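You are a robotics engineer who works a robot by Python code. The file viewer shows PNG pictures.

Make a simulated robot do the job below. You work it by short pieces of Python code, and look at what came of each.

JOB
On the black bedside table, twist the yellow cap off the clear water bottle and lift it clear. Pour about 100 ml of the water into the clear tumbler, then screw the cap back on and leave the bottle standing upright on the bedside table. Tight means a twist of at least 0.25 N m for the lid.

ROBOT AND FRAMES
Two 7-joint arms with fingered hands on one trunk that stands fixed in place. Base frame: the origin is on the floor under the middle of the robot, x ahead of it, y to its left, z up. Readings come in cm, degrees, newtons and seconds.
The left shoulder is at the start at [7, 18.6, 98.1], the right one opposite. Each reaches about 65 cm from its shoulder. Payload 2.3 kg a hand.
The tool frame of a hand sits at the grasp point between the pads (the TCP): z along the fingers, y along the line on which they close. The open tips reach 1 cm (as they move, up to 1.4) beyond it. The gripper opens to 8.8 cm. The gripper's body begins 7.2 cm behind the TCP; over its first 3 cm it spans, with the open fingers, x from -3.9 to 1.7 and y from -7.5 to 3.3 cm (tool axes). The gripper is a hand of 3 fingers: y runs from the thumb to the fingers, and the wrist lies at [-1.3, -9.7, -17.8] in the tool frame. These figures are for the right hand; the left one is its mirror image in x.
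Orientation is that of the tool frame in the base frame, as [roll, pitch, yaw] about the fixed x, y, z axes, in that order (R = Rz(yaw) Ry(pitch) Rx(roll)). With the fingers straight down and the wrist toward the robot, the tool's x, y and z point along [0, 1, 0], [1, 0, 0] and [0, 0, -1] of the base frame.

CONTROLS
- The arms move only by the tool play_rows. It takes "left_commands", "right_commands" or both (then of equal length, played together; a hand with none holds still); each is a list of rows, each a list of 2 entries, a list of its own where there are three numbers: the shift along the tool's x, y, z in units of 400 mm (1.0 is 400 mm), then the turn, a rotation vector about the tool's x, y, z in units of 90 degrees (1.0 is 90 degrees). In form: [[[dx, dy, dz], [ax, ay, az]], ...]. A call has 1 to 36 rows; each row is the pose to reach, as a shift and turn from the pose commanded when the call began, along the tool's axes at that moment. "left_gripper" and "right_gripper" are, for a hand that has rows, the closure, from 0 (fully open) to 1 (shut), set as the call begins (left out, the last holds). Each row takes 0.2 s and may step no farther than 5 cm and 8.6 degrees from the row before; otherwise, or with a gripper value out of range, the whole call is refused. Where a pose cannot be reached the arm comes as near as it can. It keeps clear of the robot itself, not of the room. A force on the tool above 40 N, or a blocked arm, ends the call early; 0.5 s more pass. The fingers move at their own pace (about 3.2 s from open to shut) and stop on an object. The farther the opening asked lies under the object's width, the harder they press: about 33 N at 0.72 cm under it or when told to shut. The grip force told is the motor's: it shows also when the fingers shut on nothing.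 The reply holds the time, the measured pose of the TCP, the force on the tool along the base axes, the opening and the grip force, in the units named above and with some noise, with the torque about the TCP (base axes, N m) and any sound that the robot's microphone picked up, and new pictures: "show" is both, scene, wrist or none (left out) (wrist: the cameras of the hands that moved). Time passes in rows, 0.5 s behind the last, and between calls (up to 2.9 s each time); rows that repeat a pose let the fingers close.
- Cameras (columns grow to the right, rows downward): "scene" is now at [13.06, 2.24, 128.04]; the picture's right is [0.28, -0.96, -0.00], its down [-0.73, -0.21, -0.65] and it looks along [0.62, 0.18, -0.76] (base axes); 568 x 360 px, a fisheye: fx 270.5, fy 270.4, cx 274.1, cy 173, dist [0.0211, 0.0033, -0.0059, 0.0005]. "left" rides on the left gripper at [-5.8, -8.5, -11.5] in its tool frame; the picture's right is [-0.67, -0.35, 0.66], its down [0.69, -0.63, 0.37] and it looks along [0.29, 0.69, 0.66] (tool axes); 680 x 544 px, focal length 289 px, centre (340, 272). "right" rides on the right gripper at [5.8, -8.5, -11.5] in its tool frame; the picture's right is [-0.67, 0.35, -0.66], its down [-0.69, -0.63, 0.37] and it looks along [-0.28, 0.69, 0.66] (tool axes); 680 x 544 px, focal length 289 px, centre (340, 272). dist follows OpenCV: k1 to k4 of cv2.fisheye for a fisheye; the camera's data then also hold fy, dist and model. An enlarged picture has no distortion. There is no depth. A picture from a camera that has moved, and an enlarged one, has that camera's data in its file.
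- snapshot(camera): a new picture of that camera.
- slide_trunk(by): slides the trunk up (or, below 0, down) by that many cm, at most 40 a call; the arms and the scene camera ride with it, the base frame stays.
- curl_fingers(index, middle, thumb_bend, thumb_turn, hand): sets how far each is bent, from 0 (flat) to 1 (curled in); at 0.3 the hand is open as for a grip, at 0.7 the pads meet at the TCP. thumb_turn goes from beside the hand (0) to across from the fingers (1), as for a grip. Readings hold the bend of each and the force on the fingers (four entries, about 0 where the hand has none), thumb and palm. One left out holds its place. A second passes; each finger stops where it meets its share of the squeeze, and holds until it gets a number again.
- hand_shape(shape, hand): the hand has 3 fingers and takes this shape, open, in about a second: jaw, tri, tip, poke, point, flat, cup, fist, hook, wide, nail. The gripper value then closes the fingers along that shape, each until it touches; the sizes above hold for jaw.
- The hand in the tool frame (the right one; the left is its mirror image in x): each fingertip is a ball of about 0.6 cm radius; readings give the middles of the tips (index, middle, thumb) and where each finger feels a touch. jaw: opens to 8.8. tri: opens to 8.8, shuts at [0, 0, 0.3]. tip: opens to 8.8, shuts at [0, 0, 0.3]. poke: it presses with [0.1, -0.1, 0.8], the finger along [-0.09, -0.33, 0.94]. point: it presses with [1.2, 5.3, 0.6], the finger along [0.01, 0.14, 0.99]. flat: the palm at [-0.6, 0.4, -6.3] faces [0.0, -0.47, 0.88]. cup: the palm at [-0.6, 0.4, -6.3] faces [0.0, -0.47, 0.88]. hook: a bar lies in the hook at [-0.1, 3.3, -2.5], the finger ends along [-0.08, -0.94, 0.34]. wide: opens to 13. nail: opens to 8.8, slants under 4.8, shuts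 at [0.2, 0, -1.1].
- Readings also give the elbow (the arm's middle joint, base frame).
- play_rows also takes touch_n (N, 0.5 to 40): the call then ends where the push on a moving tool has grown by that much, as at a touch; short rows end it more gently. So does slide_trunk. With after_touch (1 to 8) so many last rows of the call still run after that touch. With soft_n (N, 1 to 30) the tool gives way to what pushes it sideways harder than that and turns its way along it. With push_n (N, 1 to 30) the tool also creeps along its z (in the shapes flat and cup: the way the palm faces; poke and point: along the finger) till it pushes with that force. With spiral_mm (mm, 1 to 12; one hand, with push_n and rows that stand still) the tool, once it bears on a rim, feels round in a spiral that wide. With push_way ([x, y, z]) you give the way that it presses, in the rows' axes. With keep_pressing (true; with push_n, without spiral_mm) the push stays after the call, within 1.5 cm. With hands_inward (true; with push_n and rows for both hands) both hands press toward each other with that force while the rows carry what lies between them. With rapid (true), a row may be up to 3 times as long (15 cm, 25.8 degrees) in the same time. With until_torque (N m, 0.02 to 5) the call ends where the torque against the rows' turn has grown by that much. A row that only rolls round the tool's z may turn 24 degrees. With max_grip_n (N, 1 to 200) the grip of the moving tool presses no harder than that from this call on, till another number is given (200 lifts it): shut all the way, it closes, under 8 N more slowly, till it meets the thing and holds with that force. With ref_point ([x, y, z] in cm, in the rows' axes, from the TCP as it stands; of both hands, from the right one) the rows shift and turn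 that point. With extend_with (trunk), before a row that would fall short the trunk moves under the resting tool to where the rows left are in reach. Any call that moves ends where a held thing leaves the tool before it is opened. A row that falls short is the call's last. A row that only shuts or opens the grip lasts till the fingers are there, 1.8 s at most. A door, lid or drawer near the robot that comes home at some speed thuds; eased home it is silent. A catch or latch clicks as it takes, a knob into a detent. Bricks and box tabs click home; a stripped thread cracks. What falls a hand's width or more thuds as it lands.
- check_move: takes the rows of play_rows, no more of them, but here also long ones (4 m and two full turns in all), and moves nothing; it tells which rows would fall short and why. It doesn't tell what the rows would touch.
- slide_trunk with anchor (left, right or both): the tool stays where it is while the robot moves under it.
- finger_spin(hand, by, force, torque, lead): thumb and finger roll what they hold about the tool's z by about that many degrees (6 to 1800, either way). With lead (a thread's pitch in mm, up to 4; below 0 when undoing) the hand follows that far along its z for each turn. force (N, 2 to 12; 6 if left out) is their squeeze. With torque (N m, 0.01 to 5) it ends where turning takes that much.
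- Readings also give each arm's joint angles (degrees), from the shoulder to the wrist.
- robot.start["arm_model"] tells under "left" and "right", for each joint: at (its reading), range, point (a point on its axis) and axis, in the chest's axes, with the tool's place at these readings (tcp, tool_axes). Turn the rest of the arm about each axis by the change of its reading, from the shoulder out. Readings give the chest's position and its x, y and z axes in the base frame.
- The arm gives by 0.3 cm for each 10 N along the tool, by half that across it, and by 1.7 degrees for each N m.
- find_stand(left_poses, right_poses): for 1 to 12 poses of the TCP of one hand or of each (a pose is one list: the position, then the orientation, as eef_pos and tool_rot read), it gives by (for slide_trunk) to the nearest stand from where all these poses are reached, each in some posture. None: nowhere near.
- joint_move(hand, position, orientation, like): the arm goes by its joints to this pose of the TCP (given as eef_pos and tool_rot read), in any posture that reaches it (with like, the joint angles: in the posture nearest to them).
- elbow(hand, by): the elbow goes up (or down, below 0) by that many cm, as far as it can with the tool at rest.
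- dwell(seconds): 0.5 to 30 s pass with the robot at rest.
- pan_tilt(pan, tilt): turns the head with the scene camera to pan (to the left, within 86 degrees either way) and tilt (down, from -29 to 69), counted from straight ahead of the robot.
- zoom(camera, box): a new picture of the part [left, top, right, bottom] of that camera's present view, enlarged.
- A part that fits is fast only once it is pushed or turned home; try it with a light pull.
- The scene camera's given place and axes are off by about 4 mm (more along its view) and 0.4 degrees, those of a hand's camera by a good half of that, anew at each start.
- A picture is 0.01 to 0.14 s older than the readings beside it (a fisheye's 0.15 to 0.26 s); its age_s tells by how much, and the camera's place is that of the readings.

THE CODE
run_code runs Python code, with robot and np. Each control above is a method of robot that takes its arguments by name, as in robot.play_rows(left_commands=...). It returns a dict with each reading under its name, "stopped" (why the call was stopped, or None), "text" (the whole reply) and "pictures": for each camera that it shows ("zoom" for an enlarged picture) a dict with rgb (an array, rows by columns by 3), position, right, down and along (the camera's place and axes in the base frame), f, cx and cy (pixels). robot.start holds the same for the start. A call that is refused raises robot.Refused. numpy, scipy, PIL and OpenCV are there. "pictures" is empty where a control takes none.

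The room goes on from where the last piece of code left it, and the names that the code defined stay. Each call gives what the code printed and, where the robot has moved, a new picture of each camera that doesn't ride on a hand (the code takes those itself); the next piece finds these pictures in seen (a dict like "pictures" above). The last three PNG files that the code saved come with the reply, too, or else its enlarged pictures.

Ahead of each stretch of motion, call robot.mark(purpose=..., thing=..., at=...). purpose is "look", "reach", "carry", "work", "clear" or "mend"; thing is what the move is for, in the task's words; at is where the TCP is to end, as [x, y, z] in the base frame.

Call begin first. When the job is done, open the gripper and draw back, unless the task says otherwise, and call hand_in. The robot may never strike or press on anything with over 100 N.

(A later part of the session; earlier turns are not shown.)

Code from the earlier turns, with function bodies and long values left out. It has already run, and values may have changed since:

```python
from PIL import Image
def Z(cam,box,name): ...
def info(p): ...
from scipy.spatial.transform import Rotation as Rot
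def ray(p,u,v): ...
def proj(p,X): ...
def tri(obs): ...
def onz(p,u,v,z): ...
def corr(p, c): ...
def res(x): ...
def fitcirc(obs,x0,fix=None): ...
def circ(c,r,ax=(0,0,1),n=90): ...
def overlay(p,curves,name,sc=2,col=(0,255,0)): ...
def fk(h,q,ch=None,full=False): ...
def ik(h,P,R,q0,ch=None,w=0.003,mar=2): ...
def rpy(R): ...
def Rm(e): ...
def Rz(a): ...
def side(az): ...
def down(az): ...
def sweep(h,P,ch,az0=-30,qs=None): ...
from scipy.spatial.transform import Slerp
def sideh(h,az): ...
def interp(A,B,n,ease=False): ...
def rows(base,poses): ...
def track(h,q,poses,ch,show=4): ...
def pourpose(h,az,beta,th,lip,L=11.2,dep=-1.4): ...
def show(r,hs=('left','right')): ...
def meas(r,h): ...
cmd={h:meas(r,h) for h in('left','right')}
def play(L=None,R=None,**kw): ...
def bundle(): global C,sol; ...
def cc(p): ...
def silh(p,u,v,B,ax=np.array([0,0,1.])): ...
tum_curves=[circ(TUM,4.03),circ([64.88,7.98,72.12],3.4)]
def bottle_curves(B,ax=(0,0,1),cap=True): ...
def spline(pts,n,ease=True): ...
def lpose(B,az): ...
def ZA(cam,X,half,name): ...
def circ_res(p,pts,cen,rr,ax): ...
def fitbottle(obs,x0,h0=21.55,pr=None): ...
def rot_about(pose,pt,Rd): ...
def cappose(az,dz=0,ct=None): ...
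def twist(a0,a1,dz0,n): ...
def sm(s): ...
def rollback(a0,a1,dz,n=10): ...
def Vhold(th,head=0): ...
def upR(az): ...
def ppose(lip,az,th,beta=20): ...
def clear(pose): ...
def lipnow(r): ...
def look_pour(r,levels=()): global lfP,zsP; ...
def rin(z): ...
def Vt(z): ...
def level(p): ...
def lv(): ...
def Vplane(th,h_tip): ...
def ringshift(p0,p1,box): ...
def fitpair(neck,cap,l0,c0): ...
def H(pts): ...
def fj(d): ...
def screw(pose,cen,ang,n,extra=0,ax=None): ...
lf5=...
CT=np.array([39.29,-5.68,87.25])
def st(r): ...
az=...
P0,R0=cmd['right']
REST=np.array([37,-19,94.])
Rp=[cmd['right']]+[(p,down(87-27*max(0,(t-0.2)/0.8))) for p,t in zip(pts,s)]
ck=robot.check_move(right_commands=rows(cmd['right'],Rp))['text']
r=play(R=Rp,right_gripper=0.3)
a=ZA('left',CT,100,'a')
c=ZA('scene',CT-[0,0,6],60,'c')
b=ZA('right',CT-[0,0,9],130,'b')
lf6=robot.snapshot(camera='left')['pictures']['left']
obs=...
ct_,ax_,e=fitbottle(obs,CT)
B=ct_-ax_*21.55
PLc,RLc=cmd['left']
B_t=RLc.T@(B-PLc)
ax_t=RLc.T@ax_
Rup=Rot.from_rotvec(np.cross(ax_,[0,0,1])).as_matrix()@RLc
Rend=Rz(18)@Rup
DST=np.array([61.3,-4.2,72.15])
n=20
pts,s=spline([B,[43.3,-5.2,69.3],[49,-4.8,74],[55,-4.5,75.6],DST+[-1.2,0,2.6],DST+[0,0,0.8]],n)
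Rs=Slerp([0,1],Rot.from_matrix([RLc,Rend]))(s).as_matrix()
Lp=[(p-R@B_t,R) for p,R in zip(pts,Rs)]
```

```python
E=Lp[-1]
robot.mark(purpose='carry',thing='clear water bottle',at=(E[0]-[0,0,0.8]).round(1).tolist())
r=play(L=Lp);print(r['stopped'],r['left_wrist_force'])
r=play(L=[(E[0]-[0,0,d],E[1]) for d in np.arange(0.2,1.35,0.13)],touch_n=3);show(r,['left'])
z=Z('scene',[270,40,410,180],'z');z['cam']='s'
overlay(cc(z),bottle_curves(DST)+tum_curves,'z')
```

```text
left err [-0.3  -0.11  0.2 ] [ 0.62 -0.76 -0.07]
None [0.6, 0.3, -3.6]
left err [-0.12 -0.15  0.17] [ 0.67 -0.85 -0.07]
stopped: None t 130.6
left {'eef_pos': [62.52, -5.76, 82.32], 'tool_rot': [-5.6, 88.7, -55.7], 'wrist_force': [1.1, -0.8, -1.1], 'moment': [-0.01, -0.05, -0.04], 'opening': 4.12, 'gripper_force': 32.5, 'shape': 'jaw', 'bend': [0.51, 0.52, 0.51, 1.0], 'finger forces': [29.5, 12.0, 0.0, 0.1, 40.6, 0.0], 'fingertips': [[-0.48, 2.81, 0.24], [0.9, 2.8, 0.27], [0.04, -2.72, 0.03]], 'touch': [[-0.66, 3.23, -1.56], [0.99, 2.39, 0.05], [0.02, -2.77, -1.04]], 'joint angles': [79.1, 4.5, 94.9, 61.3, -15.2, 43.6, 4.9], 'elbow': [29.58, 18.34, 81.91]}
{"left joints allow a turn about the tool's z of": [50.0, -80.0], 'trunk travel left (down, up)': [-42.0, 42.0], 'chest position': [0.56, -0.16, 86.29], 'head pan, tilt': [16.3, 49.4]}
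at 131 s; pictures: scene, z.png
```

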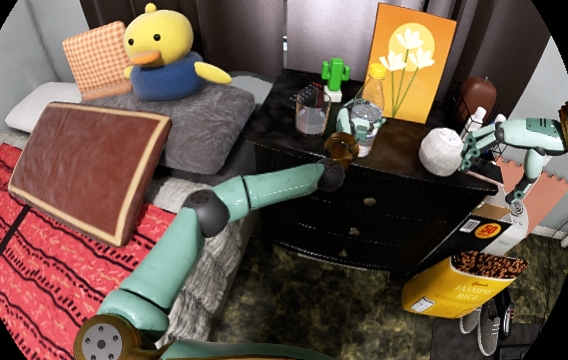

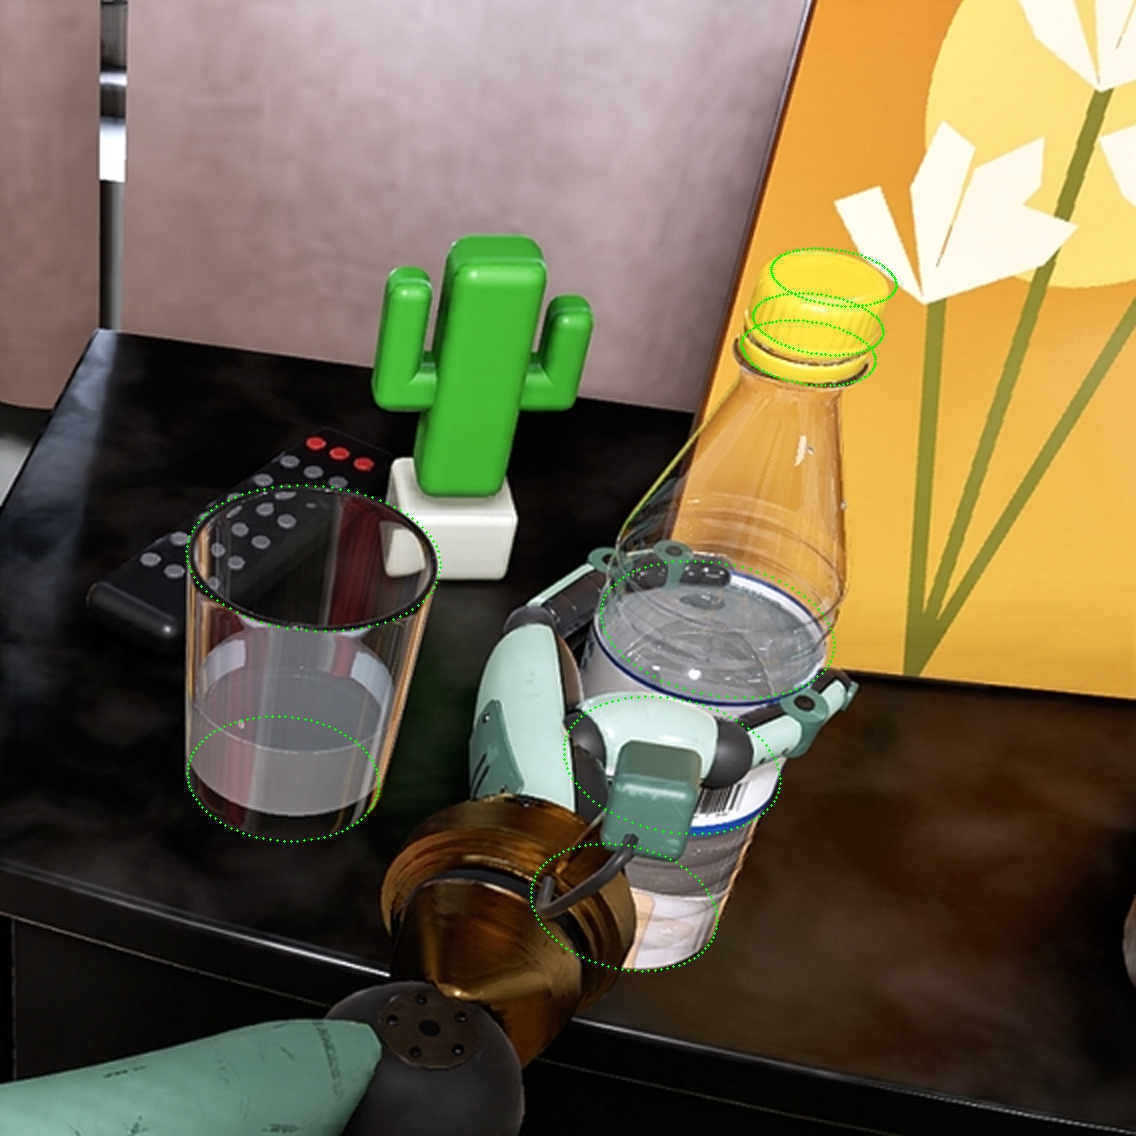

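```python
P0,R0=cmd['left'];P0=P0-[0,0,0.07];zt_=R0[:,2]*[1,1,0]
END=np.array([45,11,92.])
robot.mark(purpose='clear',thing='clear water bottle',at=END.tolist())
r=play(L=[(P0,R0)]*6,left_gripper=0.0);print(r['left_opening'],r['left_finger forces'],r['left_wrist_force'])
if r['left_opening']>8 and max(r['left_finger forces'])<2:
    pts,s=spline([P0,P0-3*zt_+[0,0,1.8],P0-7*zt_+[0,0,4.6],END],16)
    r=play(L=[(p,R0) for p in pts]);show(r,['left'])
z=Z('scene',[270,40,410,180],'z');z['cam']='s'
overlay(cc(z),bottle_curves(DST)+tum_curves+[circ([64.87,8.0,76.15],rin(76.15))],'z')
```

```text
left err [-0.19 -0.14  0.02] [ 0.69 -0.69  0.03]
8.13 [0.2, 0.1, 0.0, 0.0, 0.0, 0.0] [0.2, -0.1, 0.2]
left err [-0.22 -0.15  0.03] [ 0.62 -0.76 -0.07]
stopped: None t 137.8
left {'eef_pos': [44.78, 10.85, 92.03], 'tool_rot': [-10.1, 88.7, -60.2], 'wrist_force': [-0.7, -1.0, -0.5], 'moment': [0.01, 0.01, 0.03], 'opening': 8.13, 'gripper_force': 0.1, 'shape': 'jaw', 'bend': [0.3, 0.3, 0.36, 0.98], 'finger forces': [0.1, 0.0, 0.1, 0.0, 0.0, 0.0], 'fingertips': [[-0.42, 4.99, 0.21], [0.87, 4.97, 0.26], [0.04, -5.0, 0.09]], 'joint angles': [90.8, 63.8, 103.8, 141.2, 14.5, 65.6, -8.2], 'elbow': [19.29, 38.23, 86.83]}
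{"left joints allow a turn about the tool's z of": [260.0, -210.0], 'trunk travel left (down, up)': [-42.0, 42.0], 'chest position': [0.48, -0.0, 86.03], 'head pan, tilt': [16.3, 49.4]}
at 138 s; pictures: scene, z.png
```

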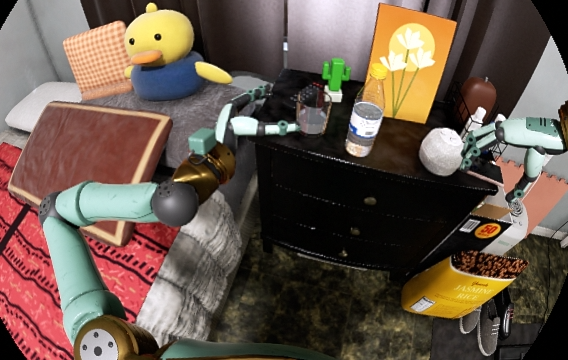

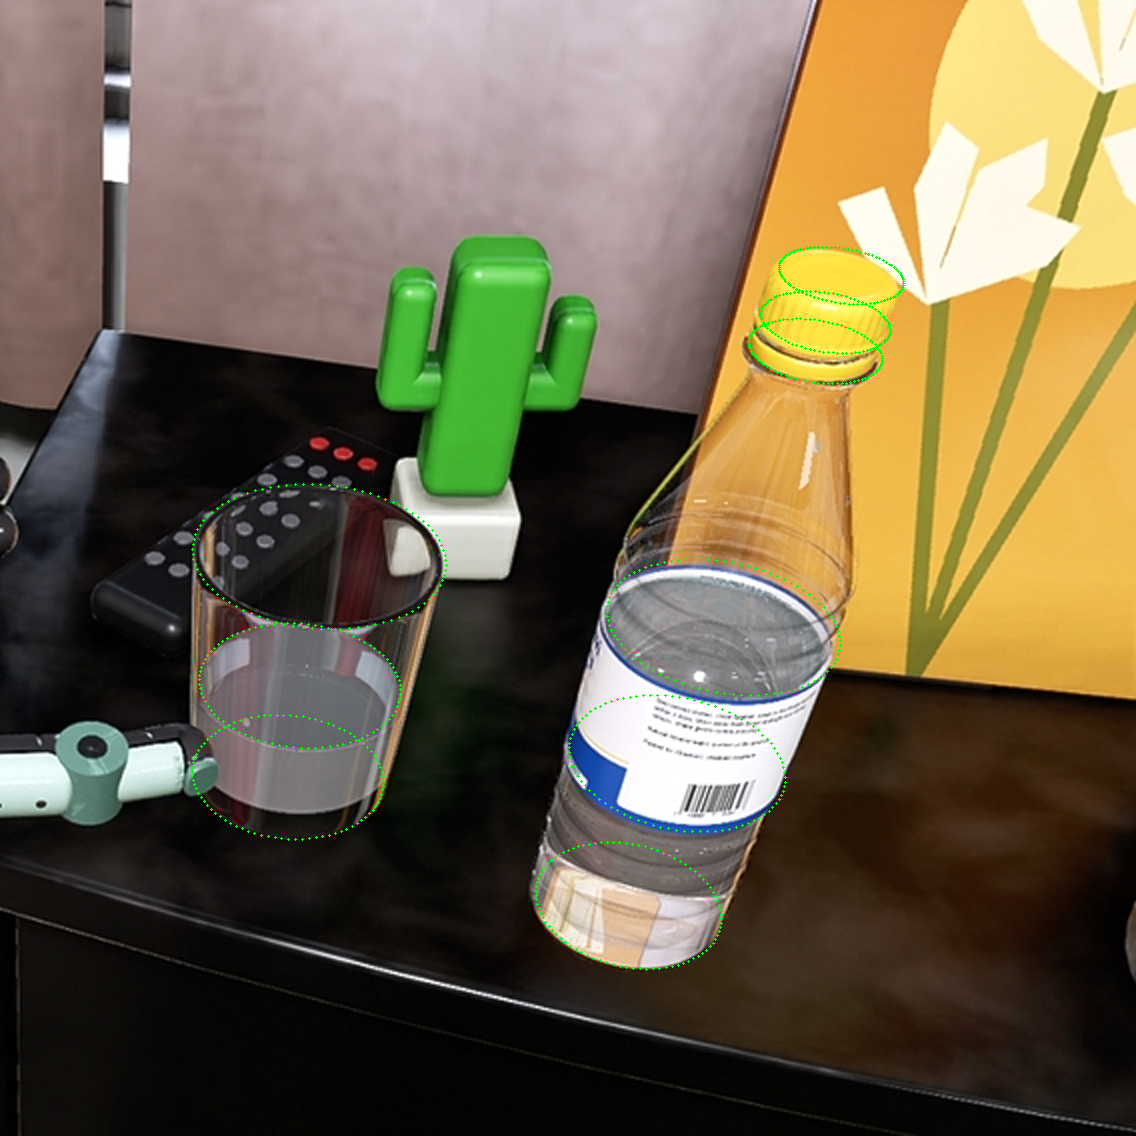

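Request:
hand_in()

```text
Handed in.
```

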